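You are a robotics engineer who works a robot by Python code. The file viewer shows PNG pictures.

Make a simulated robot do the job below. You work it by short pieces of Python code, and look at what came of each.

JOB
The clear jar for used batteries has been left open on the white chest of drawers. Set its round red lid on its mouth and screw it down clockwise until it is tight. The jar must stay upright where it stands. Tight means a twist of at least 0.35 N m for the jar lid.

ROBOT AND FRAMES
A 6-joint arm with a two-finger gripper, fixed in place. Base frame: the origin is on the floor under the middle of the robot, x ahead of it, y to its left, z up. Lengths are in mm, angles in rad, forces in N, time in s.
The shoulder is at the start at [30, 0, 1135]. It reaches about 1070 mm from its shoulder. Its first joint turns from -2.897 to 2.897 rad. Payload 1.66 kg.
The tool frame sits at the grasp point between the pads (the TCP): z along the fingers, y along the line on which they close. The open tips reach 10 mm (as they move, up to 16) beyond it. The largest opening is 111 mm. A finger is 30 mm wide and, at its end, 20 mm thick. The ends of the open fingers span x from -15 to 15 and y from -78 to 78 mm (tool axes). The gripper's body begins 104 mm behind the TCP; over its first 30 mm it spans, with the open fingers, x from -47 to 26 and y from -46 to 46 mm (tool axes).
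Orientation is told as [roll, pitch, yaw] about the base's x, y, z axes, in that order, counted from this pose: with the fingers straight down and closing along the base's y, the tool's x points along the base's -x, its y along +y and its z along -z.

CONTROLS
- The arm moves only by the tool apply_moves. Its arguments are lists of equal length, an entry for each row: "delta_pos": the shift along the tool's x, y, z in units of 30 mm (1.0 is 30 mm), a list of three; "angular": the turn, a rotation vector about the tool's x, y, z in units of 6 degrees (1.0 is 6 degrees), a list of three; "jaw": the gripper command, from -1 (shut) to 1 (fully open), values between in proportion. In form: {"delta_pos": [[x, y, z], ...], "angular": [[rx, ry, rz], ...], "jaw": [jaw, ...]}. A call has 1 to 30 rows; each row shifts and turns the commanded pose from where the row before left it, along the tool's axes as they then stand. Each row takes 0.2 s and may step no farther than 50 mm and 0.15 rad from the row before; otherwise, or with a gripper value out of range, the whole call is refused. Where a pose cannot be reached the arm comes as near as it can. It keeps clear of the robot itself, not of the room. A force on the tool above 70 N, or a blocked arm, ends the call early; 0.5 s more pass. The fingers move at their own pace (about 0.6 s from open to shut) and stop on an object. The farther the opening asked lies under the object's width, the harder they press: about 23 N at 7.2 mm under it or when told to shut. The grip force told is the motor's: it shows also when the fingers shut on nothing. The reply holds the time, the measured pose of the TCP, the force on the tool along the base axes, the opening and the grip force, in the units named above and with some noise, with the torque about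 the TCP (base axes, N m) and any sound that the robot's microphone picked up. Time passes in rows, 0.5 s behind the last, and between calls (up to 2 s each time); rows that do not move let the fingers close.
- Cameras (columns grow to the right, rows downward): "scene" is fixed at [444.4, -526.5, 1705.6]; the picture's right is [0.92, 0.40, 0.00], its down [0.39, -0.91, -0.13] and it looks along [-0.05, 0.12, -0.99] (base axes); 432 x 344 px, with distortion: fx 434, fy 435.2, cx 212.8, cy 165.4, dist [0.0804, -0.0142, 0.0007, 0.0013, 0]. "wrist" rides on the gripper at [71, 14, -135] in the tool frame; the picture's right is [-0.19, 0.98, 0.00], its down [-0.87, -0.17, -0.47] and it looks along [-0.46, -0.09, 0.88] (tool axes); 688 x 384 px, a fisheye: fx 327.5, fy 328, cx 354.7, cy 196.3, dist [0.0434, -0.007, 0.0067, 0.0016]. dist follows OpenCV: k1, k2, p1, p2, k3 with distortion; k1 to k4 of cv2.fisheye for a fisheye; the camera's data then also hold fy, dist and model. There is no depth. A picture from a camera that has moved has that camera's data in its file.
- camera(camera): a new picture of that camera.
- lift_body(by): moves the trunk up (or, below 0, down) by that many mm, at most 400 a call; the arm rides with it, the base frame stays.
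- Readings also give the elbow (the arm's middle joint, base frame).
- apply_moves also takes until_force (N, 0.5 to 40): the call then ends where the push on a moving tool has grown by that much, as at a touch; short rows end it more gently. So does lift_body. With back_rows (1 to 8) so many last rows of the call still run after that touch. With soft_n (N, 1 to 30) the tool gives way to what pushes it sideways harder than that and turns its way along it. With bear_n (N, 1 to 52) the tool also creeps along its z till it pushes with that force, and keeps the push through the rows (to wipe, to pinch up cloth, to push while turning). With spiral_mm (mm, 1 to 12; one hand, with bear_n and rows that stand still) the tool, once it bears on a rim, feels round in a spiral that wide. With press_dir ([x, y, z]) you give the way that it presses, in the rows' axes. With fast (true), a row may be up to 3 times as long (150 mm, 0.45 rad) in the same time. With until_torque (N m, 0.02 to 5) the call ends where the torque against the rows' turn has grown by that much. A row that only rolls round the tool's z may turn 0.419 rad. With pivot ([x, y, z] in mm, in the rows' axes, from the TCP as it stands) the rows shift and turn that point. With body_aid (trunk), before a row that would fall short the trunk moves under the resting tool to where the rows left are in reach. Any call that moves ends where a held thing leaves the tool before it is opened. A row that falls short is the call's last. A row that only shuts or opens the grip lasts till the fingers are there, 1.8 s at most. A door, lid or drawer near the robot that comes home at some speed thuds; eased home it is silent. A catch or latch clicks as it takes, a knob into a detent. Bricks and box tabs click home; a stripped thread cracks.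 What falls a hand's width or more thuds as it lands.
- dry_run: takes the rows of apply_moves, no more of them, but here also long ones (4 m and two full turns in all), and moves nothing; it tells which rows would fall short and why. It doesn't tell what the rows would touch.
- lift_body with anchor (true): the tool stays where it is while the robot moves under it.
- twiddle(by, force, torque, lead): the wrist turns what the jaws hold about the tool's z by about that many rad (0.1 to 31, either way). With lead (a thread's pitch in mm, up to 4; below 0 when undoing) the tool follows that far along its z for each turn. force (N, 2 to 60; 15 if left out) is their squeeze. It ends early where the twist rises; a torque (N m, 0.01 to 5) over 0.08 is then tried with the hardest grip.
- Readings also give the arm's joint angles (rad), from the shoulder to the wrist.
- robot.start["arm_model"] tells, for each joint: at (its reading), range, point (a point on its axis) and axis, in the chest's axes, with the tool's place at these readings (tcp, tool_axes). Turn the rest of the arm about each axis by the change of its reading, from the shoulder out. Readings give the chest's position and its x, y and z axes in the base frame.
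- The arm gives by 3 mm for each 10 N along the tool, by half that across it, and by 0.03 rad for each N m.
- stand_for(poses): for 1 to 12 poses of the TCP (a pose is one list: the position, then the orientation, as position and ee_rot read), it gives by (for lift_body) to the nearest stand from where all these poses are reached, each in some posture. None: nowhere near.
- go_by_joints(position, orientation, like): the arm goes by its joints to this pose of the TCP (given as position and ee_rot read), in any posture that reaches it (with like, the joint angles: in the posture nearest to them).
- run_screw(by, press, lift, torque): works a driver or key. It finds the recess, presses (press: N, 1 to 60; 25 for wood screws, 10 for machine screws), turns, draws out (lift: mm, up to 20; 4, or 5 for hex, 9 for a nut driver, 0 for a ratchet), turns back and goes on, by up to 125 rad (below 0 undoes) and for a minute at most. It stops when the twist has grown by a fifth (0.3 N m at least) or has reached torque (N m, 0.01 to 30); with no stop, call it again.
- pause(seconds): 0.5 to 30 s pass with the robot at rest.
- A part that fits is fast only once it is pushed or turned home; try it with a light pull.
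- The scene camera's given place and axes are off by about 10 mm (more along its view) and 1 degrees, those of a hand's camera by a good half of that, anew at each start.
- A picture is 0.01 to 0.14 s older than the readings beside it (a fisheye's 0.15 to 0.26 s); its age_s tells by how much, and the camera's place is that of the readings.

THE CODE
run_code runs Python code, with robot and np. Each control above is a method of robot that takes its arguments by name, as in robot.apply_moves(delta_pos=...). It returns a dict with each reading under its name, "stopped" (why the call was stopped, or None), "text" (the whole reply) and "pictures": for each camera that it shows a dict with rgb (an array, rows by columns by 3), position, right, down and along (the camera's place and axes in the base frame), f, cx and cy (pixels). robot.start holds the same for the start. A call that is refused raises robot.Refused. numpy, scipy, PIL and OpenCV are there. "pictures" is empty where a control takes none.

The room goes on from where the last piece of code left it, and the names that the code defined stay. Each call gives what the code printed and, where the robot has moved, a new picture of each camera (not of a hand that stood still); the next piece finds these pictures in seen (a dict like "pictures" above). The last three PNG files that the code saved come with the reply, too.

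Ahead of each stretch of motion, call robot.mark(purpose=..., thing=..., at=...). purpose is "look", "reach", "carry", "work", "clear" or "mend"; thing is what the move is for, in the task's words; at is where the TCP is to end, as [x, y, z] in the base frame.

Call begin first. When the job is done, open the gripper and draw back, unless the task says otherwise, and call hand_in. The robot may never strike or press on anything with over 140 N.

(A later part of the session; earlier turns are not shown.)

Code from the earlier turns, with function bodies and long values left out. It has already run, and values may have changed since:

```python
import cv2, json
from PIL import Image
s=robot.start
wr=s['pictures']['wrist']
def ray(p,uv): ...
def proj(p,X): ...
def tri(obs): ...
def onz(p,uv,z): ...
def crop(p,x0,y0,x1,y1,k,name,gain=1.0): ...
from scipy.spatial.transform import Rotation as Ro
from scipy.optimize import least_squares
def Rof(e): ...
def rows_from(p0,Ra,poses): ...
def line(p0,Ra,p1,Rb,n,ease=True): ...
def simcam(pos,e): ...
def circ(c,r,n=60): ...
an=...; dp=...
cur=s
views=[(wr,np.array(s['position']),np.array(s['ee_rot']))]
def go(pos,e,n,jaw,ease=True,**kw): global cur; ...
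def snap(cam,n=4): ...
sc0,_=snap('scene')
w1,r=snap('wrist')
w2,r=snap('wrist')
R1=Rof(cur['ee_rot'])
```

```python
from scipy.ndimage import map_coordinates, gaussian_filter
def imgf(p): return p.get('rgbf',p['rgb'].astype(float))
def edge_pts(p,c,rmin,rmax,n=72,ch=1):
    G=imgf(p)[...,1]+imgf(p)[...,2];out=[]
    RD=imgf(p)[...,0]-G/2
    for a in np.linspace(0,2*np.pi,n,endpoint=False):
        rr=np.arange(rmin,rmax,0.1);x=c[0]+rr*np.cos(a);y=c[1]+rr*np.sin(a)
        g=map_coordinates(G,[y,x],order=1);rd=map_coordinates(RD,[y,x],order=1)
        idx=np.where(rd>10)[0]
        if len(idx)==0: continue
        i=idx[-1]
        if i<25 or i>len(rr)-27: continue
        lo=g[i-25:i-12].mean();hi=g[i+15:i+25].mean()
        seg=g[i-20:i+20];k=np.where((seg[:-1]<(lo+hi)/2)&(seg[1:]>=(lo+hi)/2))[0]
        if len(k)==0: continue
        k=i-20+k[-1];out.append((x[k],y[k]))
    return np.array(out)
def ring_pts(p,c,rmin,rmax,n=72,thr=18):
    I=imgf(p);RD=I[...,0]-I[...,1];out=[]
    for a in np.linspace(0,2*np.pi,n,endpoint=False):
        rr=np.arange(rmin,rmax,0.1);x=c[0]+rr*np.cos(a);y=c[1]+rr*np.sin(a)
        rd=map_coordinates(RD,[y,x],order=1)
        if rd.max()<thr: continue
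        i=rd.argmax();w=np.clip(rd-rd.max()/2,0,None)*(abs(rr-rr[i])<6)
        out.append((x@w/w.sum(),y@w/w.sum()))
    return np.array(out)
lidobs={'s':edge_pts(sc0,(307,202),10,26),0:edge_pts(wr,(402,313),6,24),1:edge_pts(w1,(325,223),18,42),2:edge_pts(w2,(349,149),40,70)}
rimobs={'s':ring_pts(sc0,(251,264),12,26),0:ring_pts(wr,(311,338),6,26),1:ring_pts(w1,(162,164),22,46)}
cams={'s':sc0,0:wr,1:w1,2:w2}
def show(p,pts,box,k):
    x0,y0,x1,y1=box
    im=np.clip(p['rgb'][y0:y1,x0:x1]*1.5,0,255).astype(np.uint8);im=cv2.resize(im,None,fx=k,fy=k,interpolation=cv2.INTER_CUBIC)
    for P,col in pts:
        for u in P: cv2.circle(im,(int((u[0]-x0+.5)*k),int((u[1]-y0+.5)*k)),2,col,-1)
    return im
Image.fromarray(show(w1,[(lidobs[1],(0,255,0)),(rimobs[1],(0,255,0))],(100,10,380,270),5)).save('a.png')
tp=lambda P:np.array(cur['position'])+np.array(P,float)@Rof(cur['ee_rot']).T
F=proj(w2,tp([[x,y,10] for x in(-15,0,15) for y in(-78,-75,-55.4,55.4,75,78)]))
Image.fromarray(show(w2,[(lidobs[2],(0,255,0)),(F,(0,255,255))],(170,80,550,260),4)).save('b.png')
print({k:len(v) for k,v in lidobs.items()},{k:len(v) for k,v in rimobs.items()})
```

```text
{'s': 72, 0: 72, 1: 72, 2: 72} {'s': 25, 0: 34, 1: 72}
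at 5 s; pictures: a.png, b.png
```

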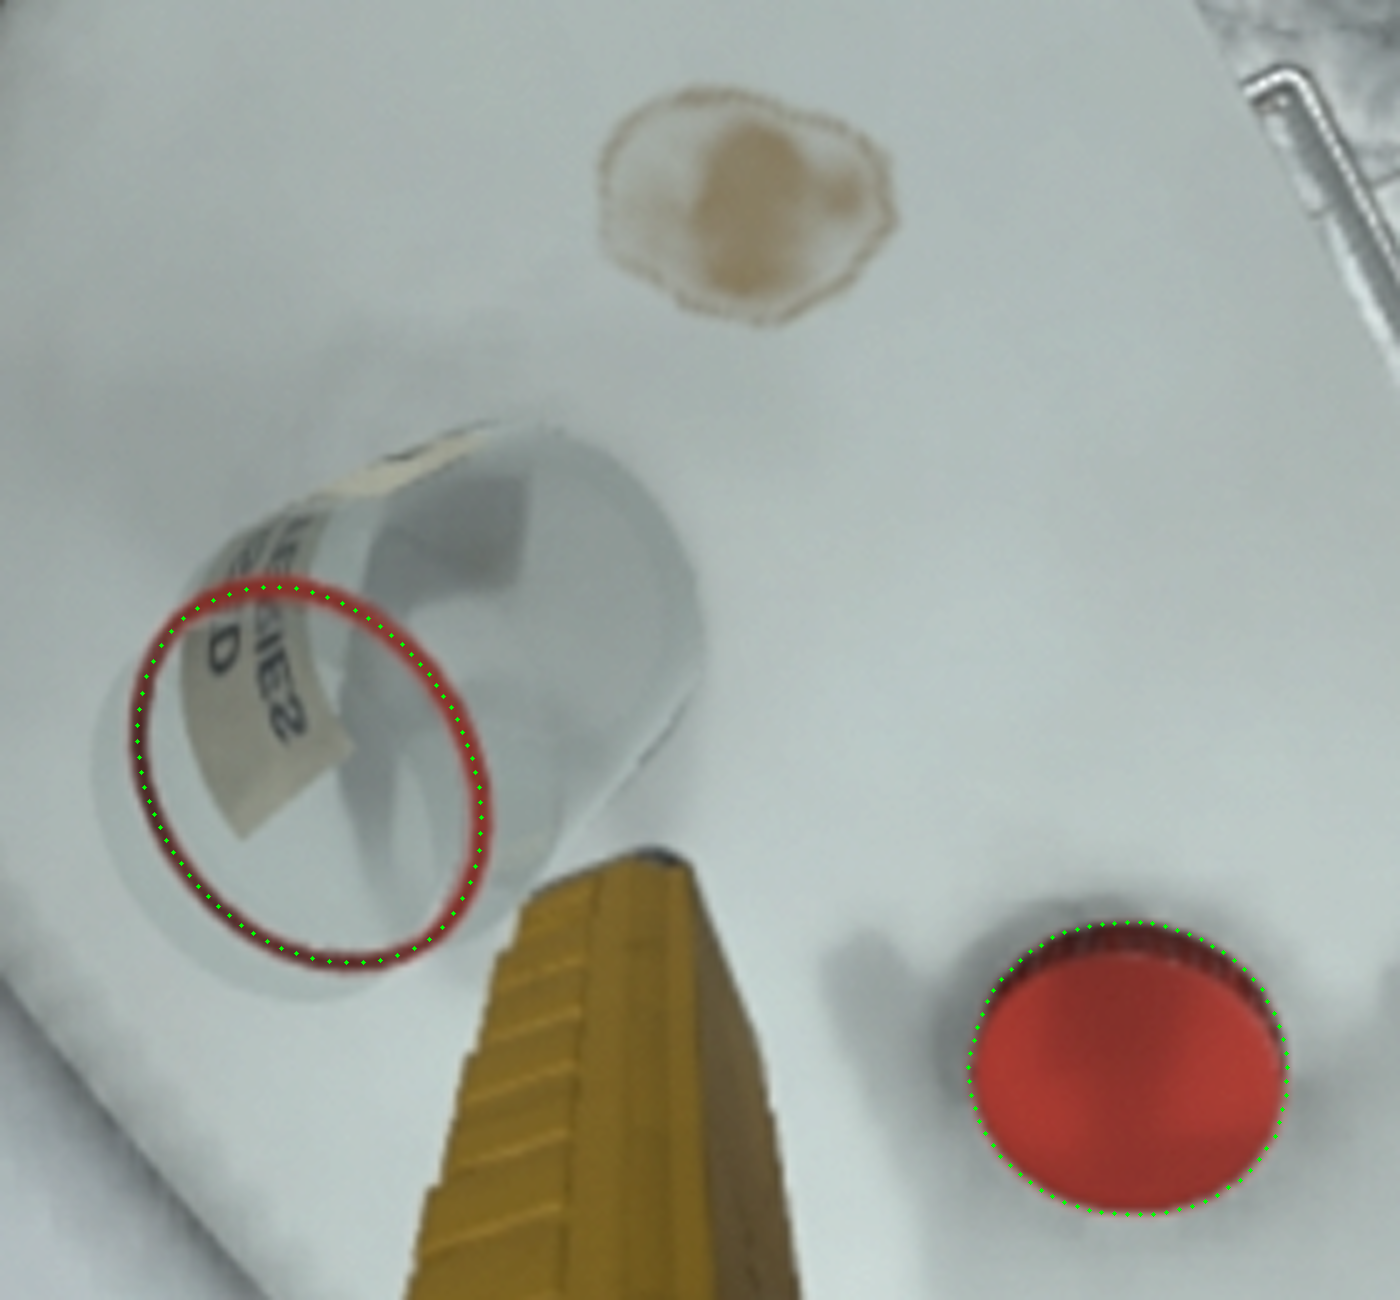

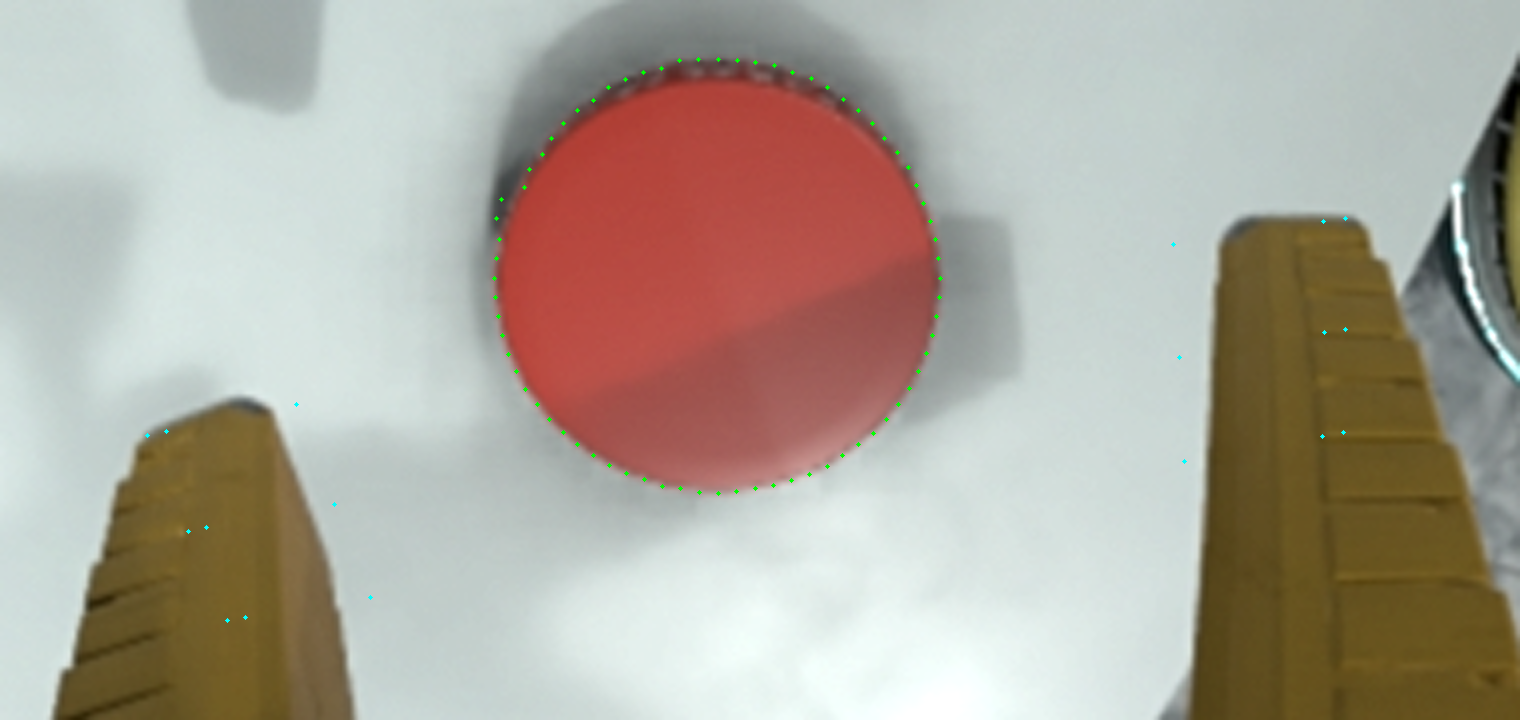

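```python
rimobs['s']=ring_pts(sc0,(251,264),12,26,thr=4)
def blob(p,c,r):
    I=imgf(p);Y=I[...,0]-I[...,2];yy,xx=np.mgrid[:I.shape[0],:I.shape[1]]
    m=np.hypot(xx-c[0],yy-c[1])<r;Ys=gaussian_filter(Y,0.7);bg=np.median(Ys[(np.hypot(xx-c[0],yy-c[1])<r*1.3)&~m])
    w=np.clip(Ys-bg-0.15*(Ys[m].max()-bg),0,None)*m;return np.array([(xx*w).sum(),(yy*w).sum()])/w.sum()
stainobs={'s':blob(sc0,(209,226),18),0:blob(wr,(320,258),20),1:blob(w1,(249,51),34)}
print(stainobs)
toolR={0:Rof(views[0][2]),1:Rof(views[1][2]),2:Rof(views[2][2])}
def adj(p,dt,dr):
    q=dict(p);M=Ro.from_rotvec(dr).as_matrix();q['position']=p['position']+dt
    for k in('right','down','along'): q[k]=M@p[k]
    return q
def getcam(x,k):
    if k=='s': return adj(cams['s'],x[6:9],x[9:12])
    R=toolR[k];o=23+6*k
    return adj(cams[k],R@x[0:3]+x[o:o+3],R@x[3:6]+x[o+3:o+6])
def lidres(p,pts,c,r,h):
    ds=[]
    for z in np.linspace(c[2],c[2]-h,4):
        ds.append(np.linalg.norm(onz(p,pts,z)[:,:2]-c[:2],axis=1)-r)
    return np.min(ds,0)*p['f']/np.linalg.norm(c-p['position'])
def res(x):
    out=[x[0:3]/3,x[3:6]/0.007,x[6:9]/9,x[9:12]/0.014]
    for k in toolR: o=23+6*k;out+=[x[o:o+3]/0.5,x[o+3:o+6]/0.0015]
    for k,pts in lidobs.items():
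        out.append((lidres(getcam(x,k),pts,x[12:15],x[15],x[16])-x[-1])/0.8)
    for k,pts in rimobs.items():
        p=getcam(x,k);c=x[17:20]
        out.append((np.linalg.norm(onz(p,pts,c[2])[:,:2]-c[:2],axis=1)-x[20])*p['f']/np.linalg.norm(c-p['position'])/0.8)
    for k,u in stainobs.items():
        out.append((proj(getcam(x,k),[x[21],x[22],x[14]-x[16]])[0]-u)/0.4)
    out.append([x[-1]/0.3])
    return np.concatenate(out)
def fit():
    x0=np.zeros(23+6*len(toolR)+1);x0[12:23]=[614,-403,797,36,15,546,-558,881,35,455,-527]
    f=least_squares(res,x0,loss='soft_l1',x_scale='jac');x=f.x;sd=np.sqrt(np.diag(np.linalg.inv(f.jac.T@f.jac)))
    np.set_printoptions(precision=3,suppress=True)
    for n,a,b in(('wt',0,3),('wr',3,6),('st',6,9),('sr',9,12),('lid',12,17),('rim',17,21),('stain',21,23)): print(n,x[a:b],sd[a:b])
    print(x[23:],f.cost,len(f.fun));return x
X=fit()
```

```text
{'s': array([209.01055566, 225.27812023]), 0: array([320.71844916, 258.24005074]), 1: array([250.40584587,  51.24921057])}
wt [ 1.652  0.216 -1.013] [1.986 1.731 3.245]
wr [ 0.     0.003 -0.001] [0.004 0.003 0.005]
st [  1.765   3.314 -26.188] [6.245 5.373 5.601]
sr [ 0.003 -0.013 -0.004] [0.006 0.007 0.006]
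lid [ 615.055 -404.059  796.141   36.357   12.324] [1.565 1.64  3.782 0.408 0.589]
rim [ 546.085 -559.451  880.775   33.97 ] [1.951 2.146 3.633 0.216]
stain [ 451.973 -526.751] [1.904 2.001]
[ 0.083 -0.007 -0.031 -0.    -0.    -0.    -0.156  0.007  0.507  0.
 -0.     0.     0.062 -0.009 -0.374 -0.     0.    -0.    -0.168] 19.92723819478224 503
at 5 s; pictures: none, as the robot has not moved
```

```python
robot.mark(purpose='reach',thing='red lid',at=[615,-404,799])
go([615,-404,818],[0,0,2.0],7,np.linspace(0.94,0.58,7))
w3,r=snap('wrist')
views.append((w3,np.array(cur['position']),np.array(cur['ee_rot'])))
R1=Rof(cur['ee_rot']);print(R1.T@(w3['position']-cur['position']))
cams[3]=w3;toolR[3]=R1
c=proj(w3,X[12:15])[0]
lidobs[3]=edge_pts(w3,c,48,90)
X=fit()
Image.fromarray(show(w3,[(lidobs[3],(0,255,0))],(170,60,550,280),4)).save('b.png')
```

```text
t: 6.7
position: [615.4, -404.7, 817.3]
ee_rot: [0.001, 0.003, 1.996]
wrist_force: [-0.6, 0.2, -0.5]
torque: [-0.01, 0.0, 0.01]
opening: 87.8
grasp_force: 0.7
joint angles: [0.604, 1.157, 0.0, 2.253, -0.002, 1.569, -2.602]
elbow: [309.0, -194.9, 1284.8]
joints allow a turn about the tool's z of: [5.585, -0.349]
trunk travel left (down, up): [-133.0, 457.0]
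chest position: [-0.8, -0.5, 1134.9]
chest axes: [[1.0, 0.0, 0.0001], [0.0, 1.0, 0.0], [-0.0001, 0.0, 1.0]]
[  71.586   13.376 -136.273]
wt [ 1.267 -0.61  -1.042] [1.32  1.165 3.258]
wr [-0.001  0.003 -0.001] [0.004 0.003 0.004]
st [  2.564   1.974 -25.993] [6.143 5.127 5.145]
sr [ 0.004 -0.013 -0.003] [0.006 0.007 0.006]
lid [ 615.766 -404.044  795.537   36.278   12.701] [0.908 0.868 3.611 0.382 0.548]
rim [ 546.913 -559.831  879.936   34.008] [1.315 1.211 3.559 0.181]
stain [ 452.575 -527.037] [1.312 1.185]
[ 0.032 -0.011 -0.025 -0.    -0.    -0.    -0.135  0.061  0.323  0.
 -0.     0.     0.185 -0.076 -1.094 -0.001 -0.    -0.    -0.084  0.019
  0.266  0.     0.     0.    -0.143] 29.034330677609645 557
at 7 s; pictures: scene, wrist, b.png
```

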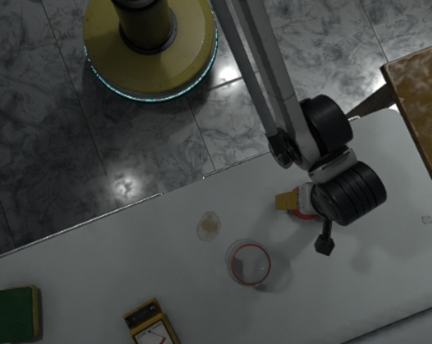

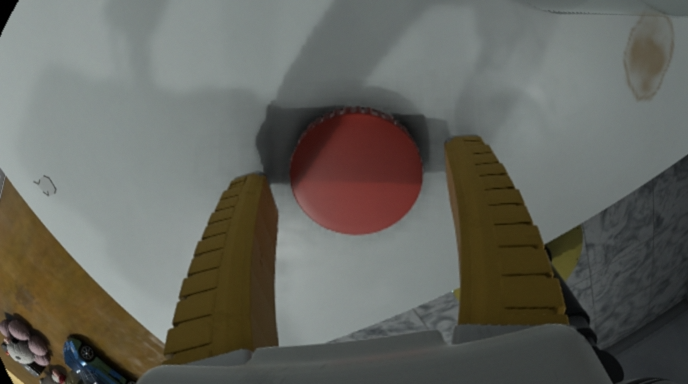

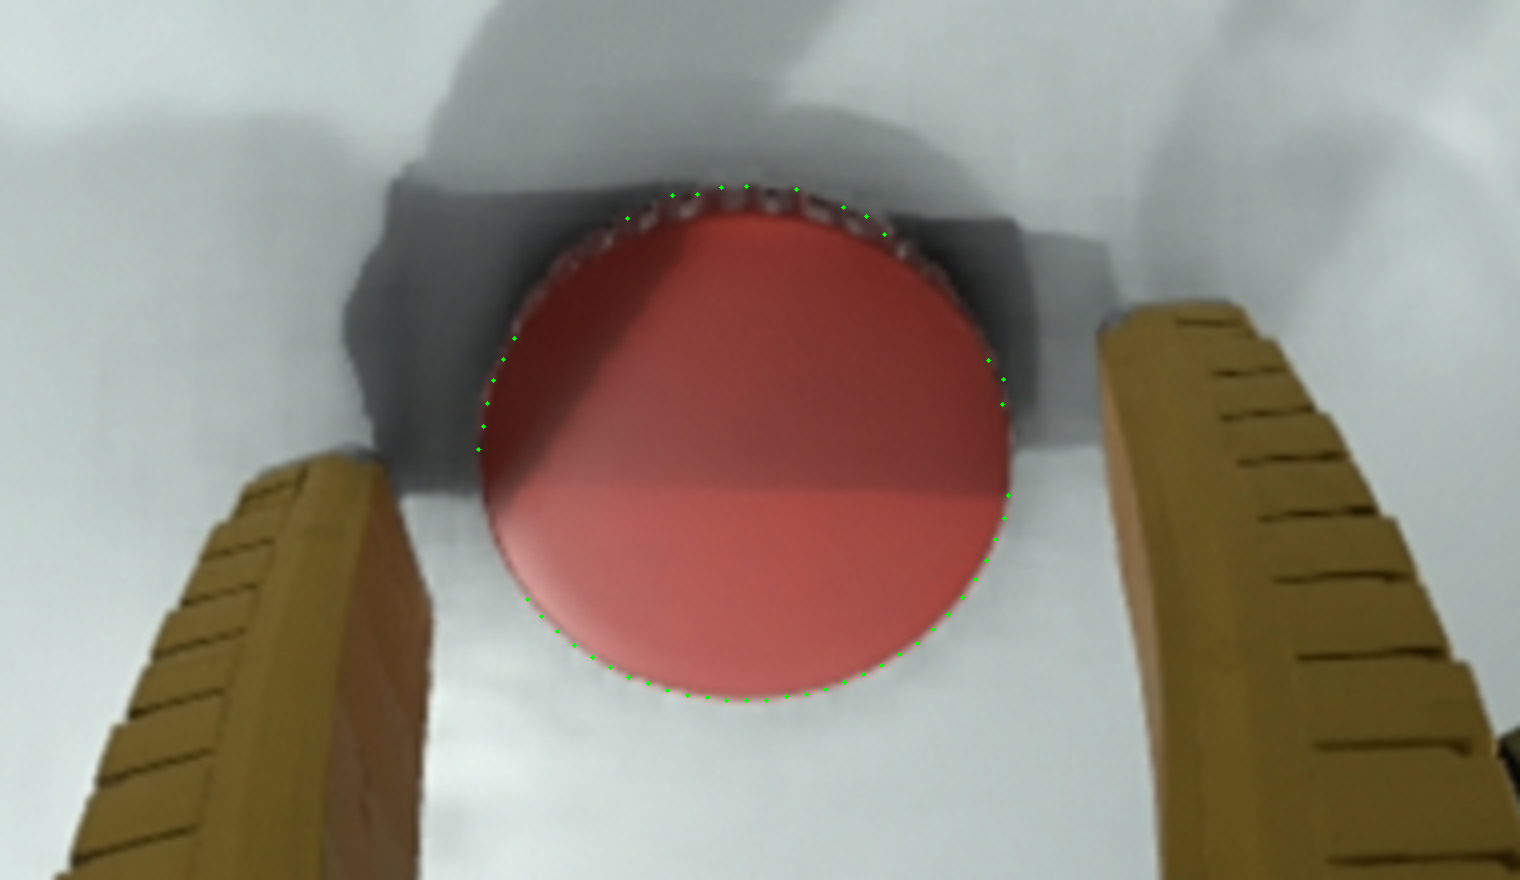

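```python
# stain centre measured on the table plane (no perspective bias)
def stain_on_plane(p,c,z):
    g=np.arange(-50,50,0.5);xx,yy=np.meshgrid(c[0]+g,c[1]+g)
    P=np.stack([xx.ravel(),yy.ravel(),np.full(xx.size,z)],1);u=proj(p,P);I=imgf(p)
    Y=(I[...,0]-I[...,2])/(I[...,0]+I[...,2]+1)
    v=gaussian_filter(map_coordinates(Y,[u[:,1],u[:,0]],order=1).reshape(xx.shape),4)
    m=np.hypot(xx-c[0],yy-c[1])<24;bg=np.median(v)
    w=np.clip(v-bg-0.5*(v[m].max()-bg),0,None)*m
    return proj(p,[(xx*w).sum()/w.sum(),(yy*w).sum()/w.sum(),z])[0]
for k in cams: stainobs[k]=stain_on_plane(getcam(X,k),X[21:23],X[14]-X[16])
print(stainobs);X=fit()
p0=np.array(cur['position']);Ra=Rof(cur['ee_rot']);Rg=Rof([0,0,2.0])
zs=[813,809,805.5,803]+list(np.arange(801.5,789,-1.5))
poses=[([X[12],X[13],z],Rg) for z in zs]
assert np.hypot(X[12]-615.7,X[13]+404)<2
dp,an=rows_from(p0,Ra,poses);dp.append([0,0,-3/30]);an.append([0,0,0])
robot.mark(purpose='reach',thing='red lid',at=[X[12],X[13],799])
cur=robot.apply_moves(delta_pos=dp,angular=an,jaw=[0.58]*len(dp),until_force=3,back_rows=1);print(cur['text'])
```

```text
code10:10: RuntimeWarning: invalid value encountered in scalar divide
  return proj(p,[(xx*w).sum()/w.sum(),(yy*w).sum()/w.sum(),z])[0]
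{'s': array([209.236, 225.141]), 0: array([320.712, 258.503]), 1: array([249.978,  51.769]), 2: array([nan, nan]), 3: array([648.059,  57.445])}
Traceback (most recent call last):
  File "code10", line 12, in <module>
    print(stainobs);X=fit()
                      ~~~^^
  File "code8", line 37, in fit
    f=least_squares(res,x0,loss='soft_l1',x_scale='jac');x=f.x;sd=np.sqrt(np.diag(np.linalg.inv(f.jac.T@f.jac)))
ValueError: Residuals are not finite in the initial point.
at 7 s; pictures: none, as the robot has not moved
```

```python
del stainobs[2];X=fit()
p0=np.array(cur['position']);Ra=Rof(cur['ee_rot']);Rg=Rof([0,0,2.0])
zs=[813,809,805.5,803]+list(np.arange(801.5,789,-1.5))
poses=[([X[12],X[13],z],Rg) for z in zs]
assert np.hypot(X[12]-615.7,X[13]+404)<2
dp,an=rows_from(p0,Ra,poses);dp.append([0,0,-3/30]);an.append([0,0,0])
robot.mark(purpose='reach',thing='red lid',at=[float(X[12]),float(X[13]),799])
cur=robot.apply_moves(delta_pos=dp,angular=an,jaw=[0.58]*len(dp),until_force=3,back_rows=1);print(cur['text'])
```

```text
wt [ 0.459 -0.788 -1.043] [1.248 1.171 3.259]
wr [-0.001  0.003 -0.002] [0.003 0.003 0.004]
st [  1.102   3.278 -27.012] [6.217 5.008 5.156]
sr [ 0.002 -0.016  0.003] [0.006 0.007 0.006]
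lid [ 615.839 -403.759  796.855   35.91    12.897] [0.912 0.843 3.492 0.305 0.531]
rim [ 547.835 -559.437  880.396   33.975] [1.323 1.174 3.44  0.179]
stain [ 454.116 -527.255] [1.246 1.183]
[ 0.059  0.033 -0.006  0.    -0.     0.    -0.11  -0.009  0.469 -0.
  0.     0.001  0.13  -0.092 -1.301 -0.001 -0.    -0.    -0.082  0.057
  0.165  0.     0.    -0.001 -0.015] 30.97241750442772 559
t: 8.8
position: [616.4, -404.3, 807.3]
ee_rot: [-0.001, 0.003, 1.994]
wrist_force: [-0.1, 0.2, 0.6]
torque: [0.02, -0.02, -0.01]
opening: 87.8
grasp_force: 0.8
joint angles: [0.602, 1.178, 0.0, 2.265, -0.002, 1.569, -2.599]
elbow: [318.0, -196.3, 1279.1]
joints allow a turn about the tool's z of: [5.585, -0.349]
a touch in row 6; it went on from row 14
trunk travel left (down, up): [-133.0, 457.0]
chest position: [-0.9, -0.4, 1134.9]
chest axes: [[1.0, 0.0, 0.0001], [0.0, 1.0, -0.0001], [-0.0001, 0.0001, 1.0]]
at 9 s; pictures: scene, wrist
```

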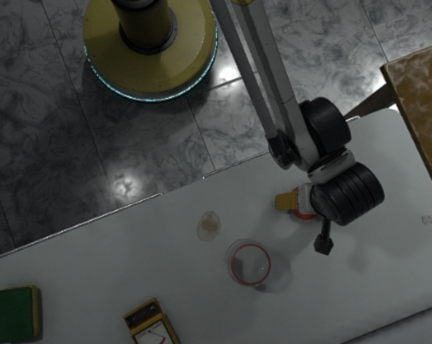

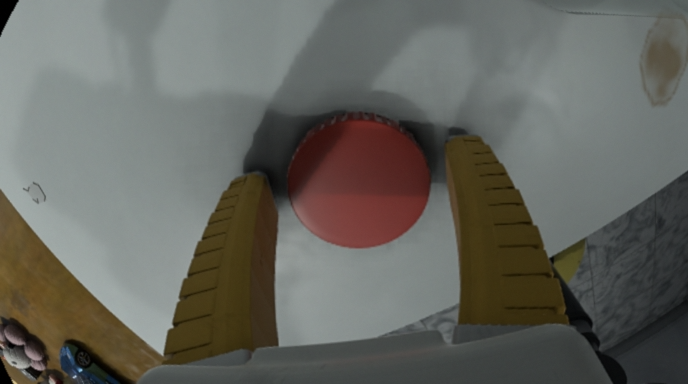

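```python
w4,r=snap('wrist')
R1=Rof(cur['ee_rot']);print(R1.T@(w4['position']-cur['position']))
cams[4]=w4;toolR[4]=R1;views.append((w4,np.array(cur['position']),np.array(cur['ee_rot'])))
lidobs[4]=edge_pts(w4,proj(w4,X[12:15])[0],55,80)
stainobs[4]=stain_on_plane(w4,X[21:23],X[14]-X[16])
X=fit()
crop(w4,210,90,510,270,5,'a.png',1.8)
p=getcam(X,4)
for z in(785,788,791,794): 
    P=onz(p,[(262,172),(446,140),(232,181),(480,136)],z);print(z,(P-cur['position'])@R1)
```

```text
[  71.119   14.055 -136.301]
wt [ 0.96  -1.265 -0.995] [1.315 1.121 3.236]
wr [-0.002  0.    -0.001] [0.003 0.003 0.004]
st [  0.657   2.139 -27.4  ] [6.27  4.972 5.249]
sr [ 0.003 -0.016  0.002] [0.006 0.007 0.006]
lid [ 615.655 -404.262  798.918   35.639   13.242] [0.881 0.904 3.615 0.293 0.504]
rim [ 547.651 -559.657  881.57    33.901] [1.338 1.252 3.495 0.187]
stain [ 454.199 -527.306] [1.308 1.193]
[ 0.108  0.055 -0.025  0.    -0.001  0.    -0.074 -0.093  1.115 -0.
 -0.     0.001 -0.09  -0.096 -0.568 -0.001  0.     0.    -0.543 -0.051
  1.112  0.     0.001 -0.001  0.781  0.188 -2.013  0.    -0.001 -0.001
  0.054] 50.264045365900905 624
785 [[ 13.006 -49.478  22.389]
 [ 12.477  49.062  22.288]
 [ 11.347 -68.345  22.402]
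 [ 11.796  67.726  22.268]]
788 [[ 14.132 -48.309  19.391]
 [ 13.613  48.357  19.293]
 [ 12.505 -66.817  19.404]
 [ 12.945  66.667  19.272]]
791 [[ 15.258 -47.14   16.393]
 [ 14.749  47.653  16.297]
 [ 13.662 -65.29   16.406]
 [ 14.094  65.607  16.277]]
794 [[ 16.384 -45.971  13.395]
 [ 15.885  46.948  13.301]
 [ 14.82  -63.762  13.408]
 [ 15.243  64.548  13.281]]
at 9 s; pictures: a.png
```

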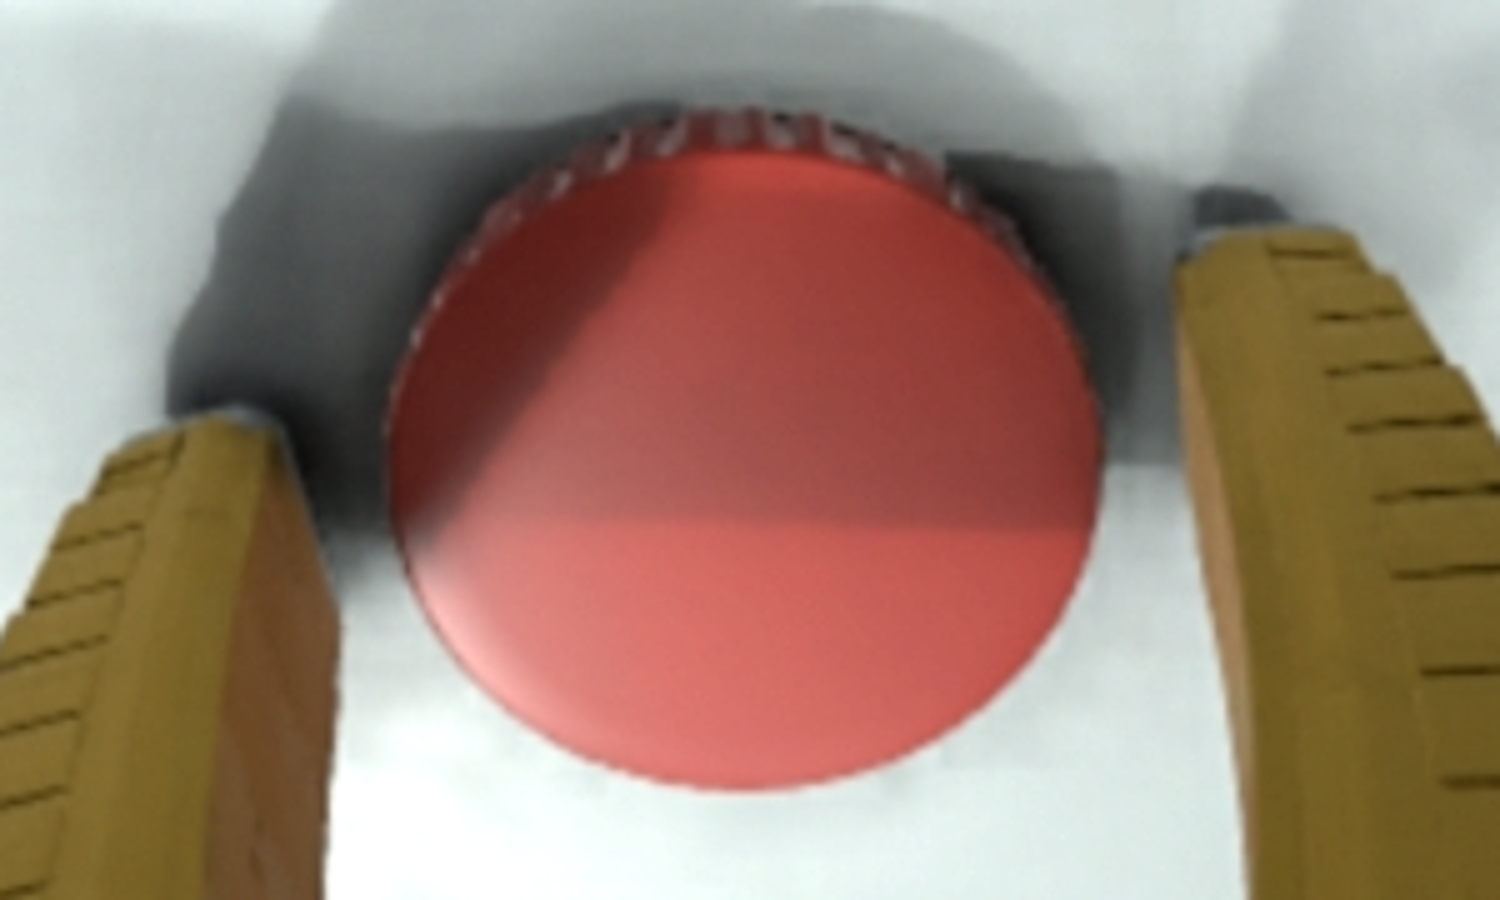

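```python
robot.mark(purpose='reach',thing='red lid',at=cur['position'])
cur=robot.apply_moves(delta_pos=[[0,0,0]]*3,angular=[[0,0,0]]*3,jaw=[0.36,0.2,-1]);print(cur['text'])
w5,r=snap('wrist');R5=Rof(cur['ee_rot']);p5=np.array(cur['position'])
crop(w5,210,90,510,270,5,'a.png',1.8)
def lid_in_tool(w,R,z=None):
    p=adj(w,R@X[0:3],R@X[3:6]);tcp=w['position']-R@np.array([71.3,13.7,-135.6])
    pts=edge_pts(w,(359,181),55,85,n=120)
    a=np.arctan2(pts[:,1]-181,pts[:,0]-359);pts=pts[abs(np.sin(a))>0.45]
    f=least_squares(lambda y:lidres(p,pts,np.array([y[0],y[1],y[2]]),X[15],X[16]),tcp-[0,0,6],loss='soft_l1',f_scale=0.4)
    return (f.x-tcp)@R,f.x,pts
print(lid_in_tool(w4,toolR[4])[:2],lid_in_tool(w5,R5)[:2])
```

```text
t: 10.7
position: [616.4, -404.3, 807.8]
ee_rot: [0.001, 0.003, 1.994]
wrist_force: [0.2, -0.2, 0.2]
mean force: [0.05, -0.05, 0.31]
torque: [0.0, 0.06, -0.03]
opening: 67.6
grasp_force: 21.7
joint angles: [0.602, 1.178, 0.0, 2.264, -0.002, 1.571, -2.599]
elbow: [316.1, -196.6, 1280.8]
joints allow a turn about the tool's z of: [5.585, -0.349]
trunk travel left (down, up): [-133.0, 457.0]
chest position: [-0.7, -0.5, 1134.9]
chest axes: [[1.0, 0.0, 0.0], [0.0, 1.0, 0.0], [0.0, 0.0, 1.0]]
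(array([0.02 , 1.137, 6.511]), array([ 614.986, -404.78 ,  801.488])) (array([0.24 , 0.265, 9.401]), array([ 615.813, -404.748,  798.973]))
at 11 s; pictures: scene, wrist, a.png
```

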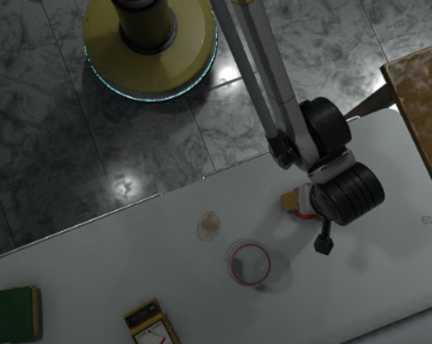

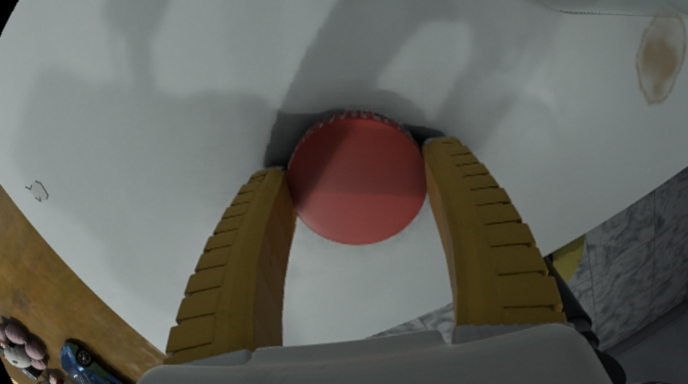

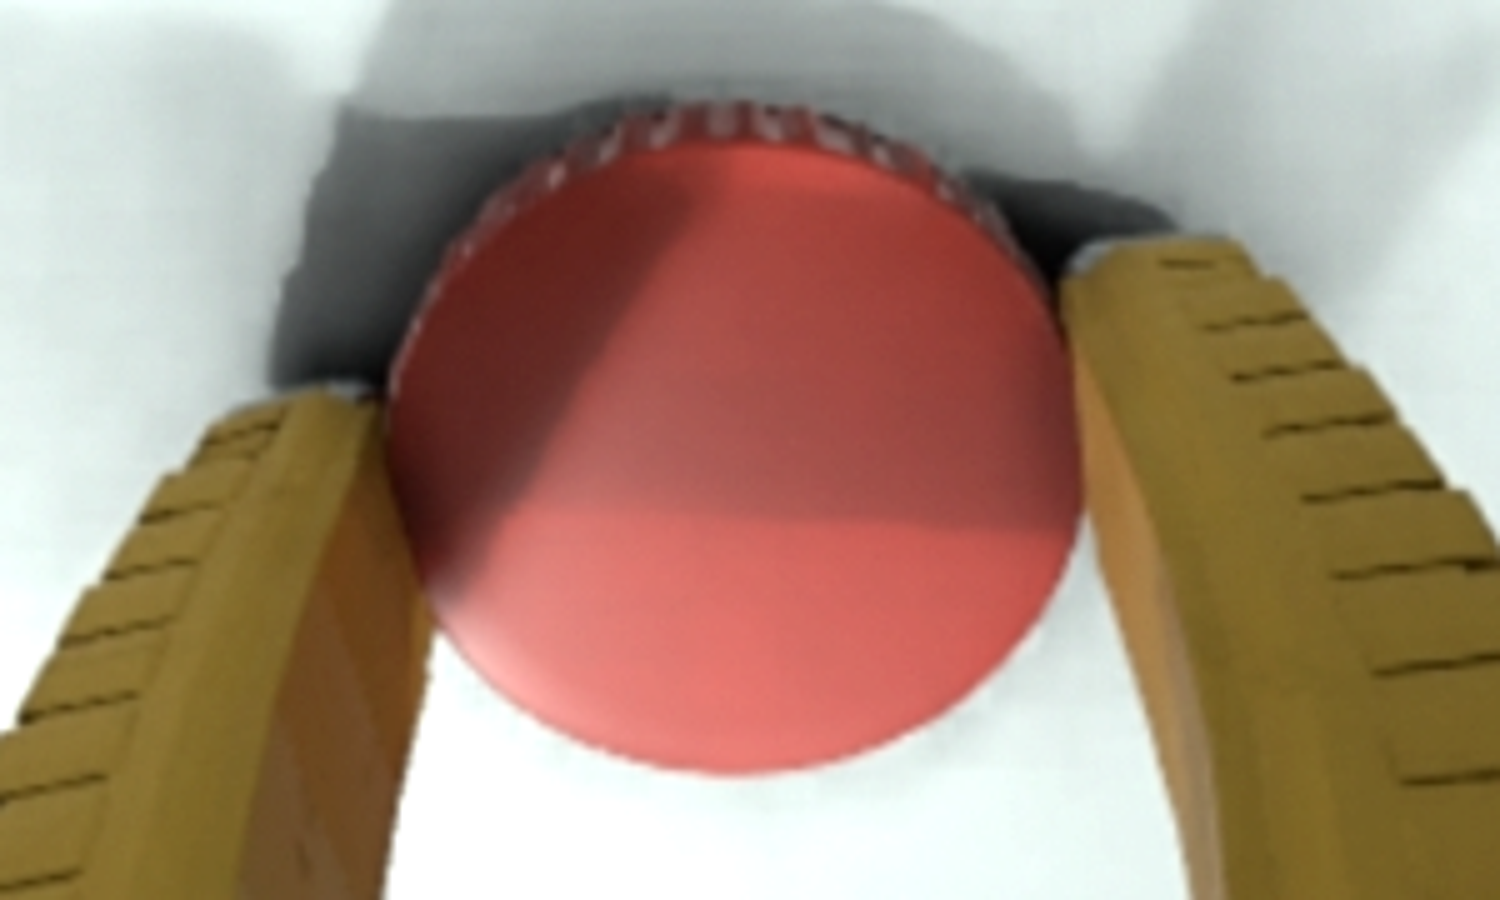

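```python
def bez(P,n):
    P=np.array(P,float);out=[]
    for i in range(1,n+1):
        t=i/n;t=0.25*t+0.75*(3*t*t-2*t**3)
        out.append((1-t)**3*P[0]+3*(1-t)**2*t*P[1]+3*(1-t)*t*t*P[2]+t**3*P[3])
    return out
p0=np.array(cur['position']);Ra=Rof(cur['ee_rot'])
pts=bez([p0,[616,-404,900],[605,-430,948],[567,-515,942]],11)
poses=[(q,Rof([0,0,1.994+(2.08-1.994)*(i+1)/11])) for i,q in enumerate(pts)];poses.append(poses[-1])
dp,an=rows_from(p0,Ra,poses)
robot.mark(purpose='carry',thing='red lid',at=[547.6,-559.6,900])
cur=robot.apply_moves(delta_pos=dp,angular=an,jaw=[-1]*len(dp));print(cur['text'])
w6,r=snap('wrist');R6=Rof(cur['ee_rot']);p6=np.array(cur['position']);print(R6.T@(w6['position']-p6))
crop(w6,210,0,540,270,4,'a.png',1.6)
```

```text
t: 13.3
position: [568.1, -514.7, 940.5]
ee_rot: [0.0, -0.004, 2.082]
wrist_force: [-0.3, -0.2, 0.0]
torque: [0.02, -0.03, 0.0]
opening: 67.6
grasp_force: 22.1
joint angles: [0.764, 1.052, 0.0, 1.957, 0.002, 1.574, -2.847]
elbow: [265.1, -225.3, 1318.3]
joints allow a turn about the tool's z of: [5.76, 0.0]
trunk travel left (down, up): [-133.0, 457.0]
chest position: [-0.6, -0.7, 1134.9]
chest axes: [[1.0, 0.0, -0.0001], [0.0, 1.0, 0.0002], [0.0001, -0.0002, 1.0]]
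[  71.886   15.401 -134.789]
at 13 s; pictures: scene, wrist, a.png
```

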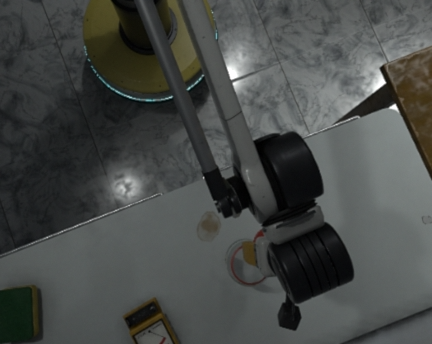

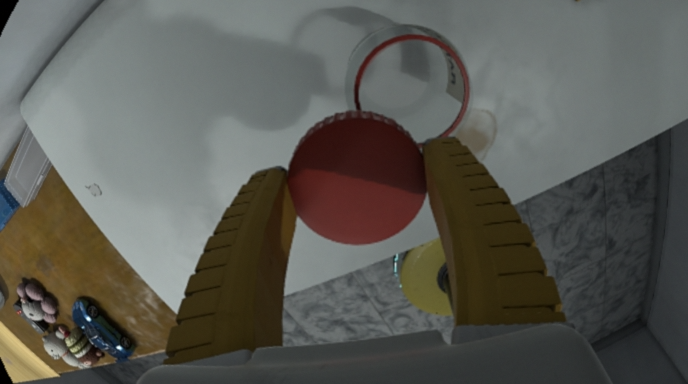

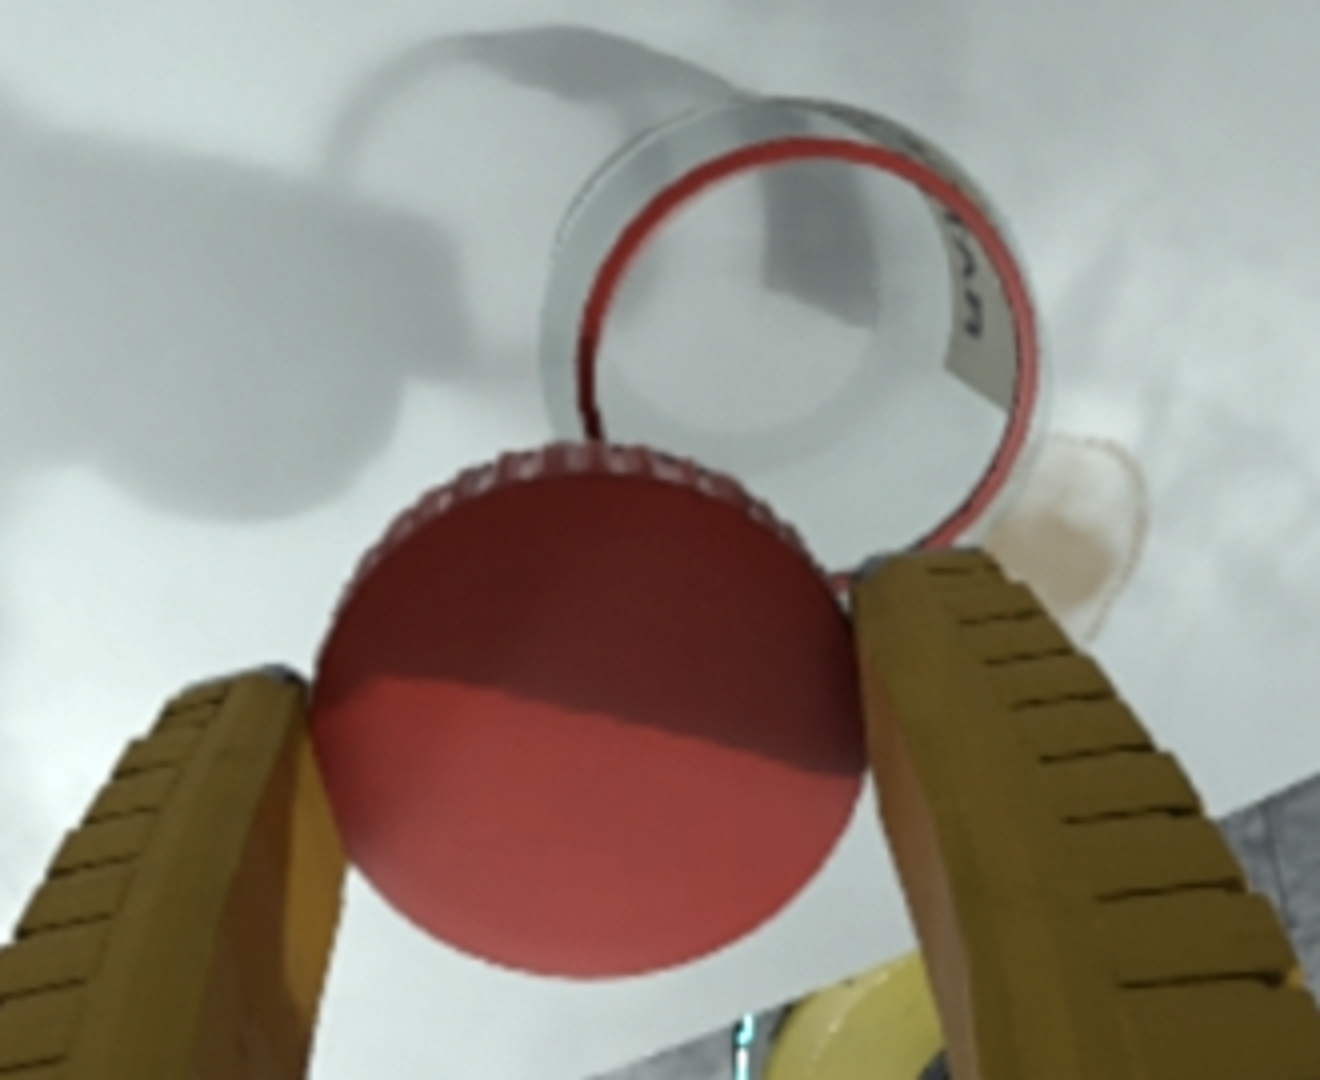

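```python
cams[5]=w6;toolR[5]=R6
P=ring_pts(w6,(412,91),46,64,n=120,thr=15)
a=np.degrees(np.arctan2(P[:,1]-91,P[:,0]-412));P=P[(a<45)|(a>170)]
rimobs[5]=P
cams[6]=w5;toolR[6]=R5;stainobs[6]=stain_on_plane(w5,X[21:23],X[14]-X[16])
def res(x):
    out=[x[0:3]/3,x[3:6]/0.007,x[6:9]/[9,9,20],x[9:12]/0.014]
    for k in toolR: o=23+6*k;out+=[x[o:o+3]/({4:[.5,.5,4],1:[1.5,.5,.8]}.get(k,0.6)),x[o+3:o+6]/0.0015]
    for k,pts in lidobs.items():
        out.append((lidres(getcam(x,k),pts,x[12:15],x[15],x[16])-x[-1])/0.8)
    for k,pts in rimobs.items():
        p=getcam(x,k);c=x[17:20]
        out.append((np.linalg.norm(onz(p,pts,c[2])[:,:2]-c[:2],axis=1)-x[20])*p['f']/np.linalg.norm(c-p['position'])/0.8)
    for k,u in stainobs.items():
        out.append((proj(getcam(x,k),[x[21],x[22],x[14]-x[16]])[0]-u)/0.4)
    out.append([x[-1]/0.3])
    return np.concatenate(out)
X=fit()
print(lid_in_tool(w5,R5)[:2])
Image.fromarray(show(w6,[(P,(0,255,0)),(proj(getcam(X,5),circ(X[17:20],X[20])),(0,0,255)),(proj(getcam(X,5),circ([X[17],X[18],X[14]-X[16]],42)),(255,255,0))],(310,0,510,170),6)).save('a.png')
```

```text
wt [ 2.144 -2.721 -0.241] [1.215 1.105 3.004]
wr [-0.005 -0.001  0.   ] [0.003 0.003 0.004]
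st [  2.115  -2.721 -24.539] [5.598 5.012 5.145]
sr [ 0.007 -0.014  0.001] [0.006 0.007 0.005]
lid [ 616.414 -405.091  796.937   35.684   13.224] [0.915 0.798 3.245 0.273 0.487]
rim [ 548.15  -561.731  879.139   34.087] [1.045 1.26  3.177 0.177]
stain [ 453.833 -528.38 ] [1.172 1.133]
[-0.037 -0.011 -0.015  0.    -0.    -0.     0.121 -0.016  1.555 -0.
  0.     0.001 -0.072  0.037 -1.27  -0.     0.     0.    -1.14  -0.462
  0.308 -0.     0.001 -0.001  0.277 -0.145 -3.094 -0.    -0.    -0.
  0.089  1.497  0.161  0.001  0.    -0.     0.181  0.018 -0.216  0.
 -0.     0.     0.138] 48.853335590444104 716
(array([ 1.19 , -0.789, 10.292]), array([ 617.164, -405.185,  798.084]))
at 13 s; pictures: a.png
```

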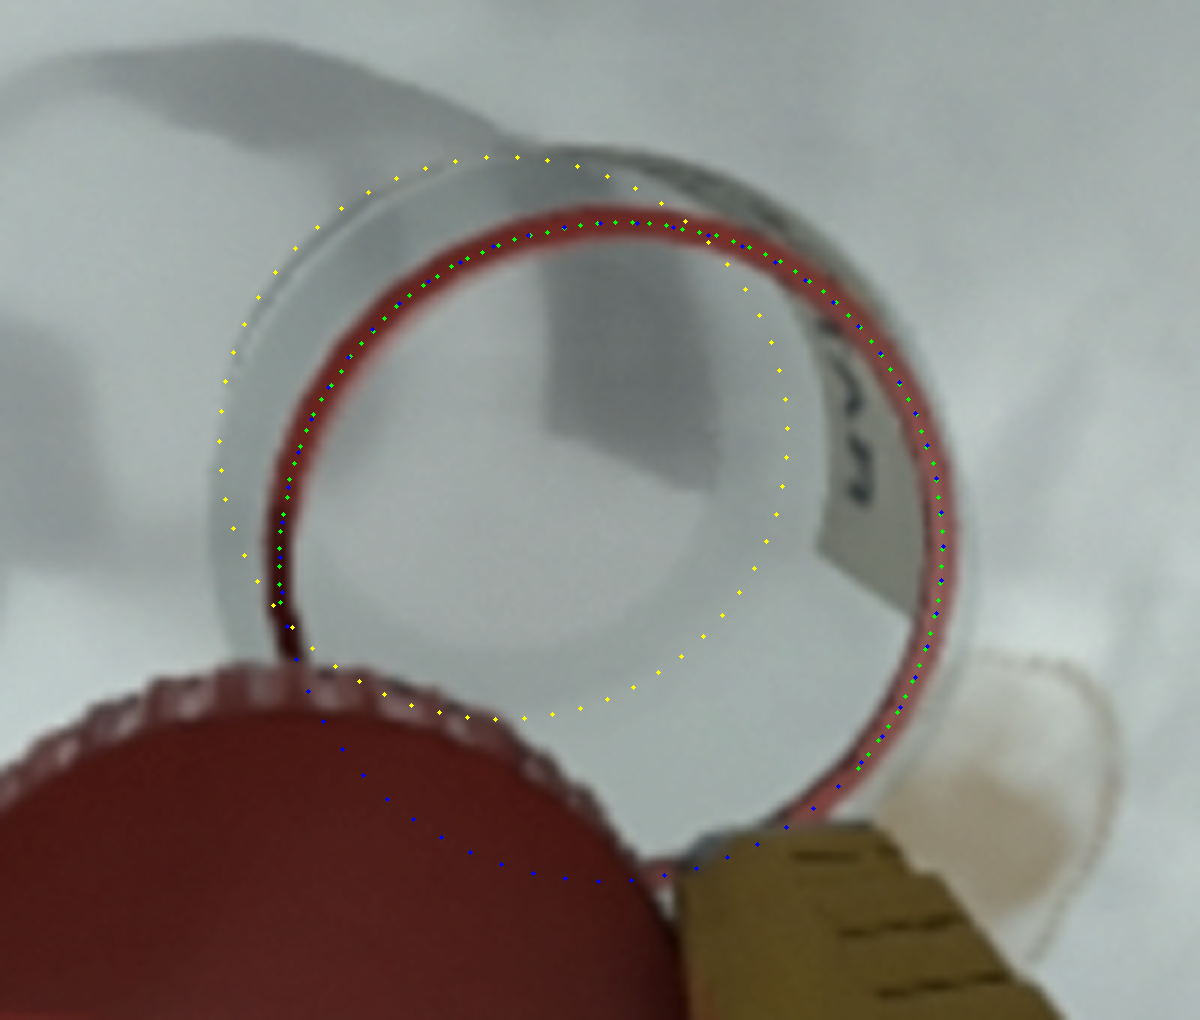

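```python
def enh(p,box,k,lo,hi,pts=()):
    x0,y0,x1,y1=box
    im=np.clip((imgf(p)[y0:y1,x0:x1]-lo)/(hi-lo)*255,0,255).astype(np.uint8);im=cv2.resize(im,None,fx=k,fy=k,interpolation=cv2.INTER_CUBIC)
    for P,col in pts:
        for u in P: cv2.circle(im,(int((u[0]-x0+.5)*k),int((u[1]-y0+.5)*k)),2,col,-1)
    return im
p=getcam(X,1);c=X[17:20]
Image.fromarray(enh(w1,(105,80,255,220),8,70,135,[(proj(p,circ(c+[0,0,13],32.5,40)),(0,0,255)),(proj(p,circ(c+[0,0,-12],42,40)),(255,255,0))])).save('a.png')
p=getcam(X,0)
Image.fromarray(enh(wr,(275,275,355,355),12,60,130,[(proj(p,circ(c+[0,0,13],32.5,40)),(0,0,255)),(proj(p,circ(c+[0,0,-12],42,40)),(255,255,0))])).save('b.png')
```

```text
at 13 s; pictures: a.png, b.png
```

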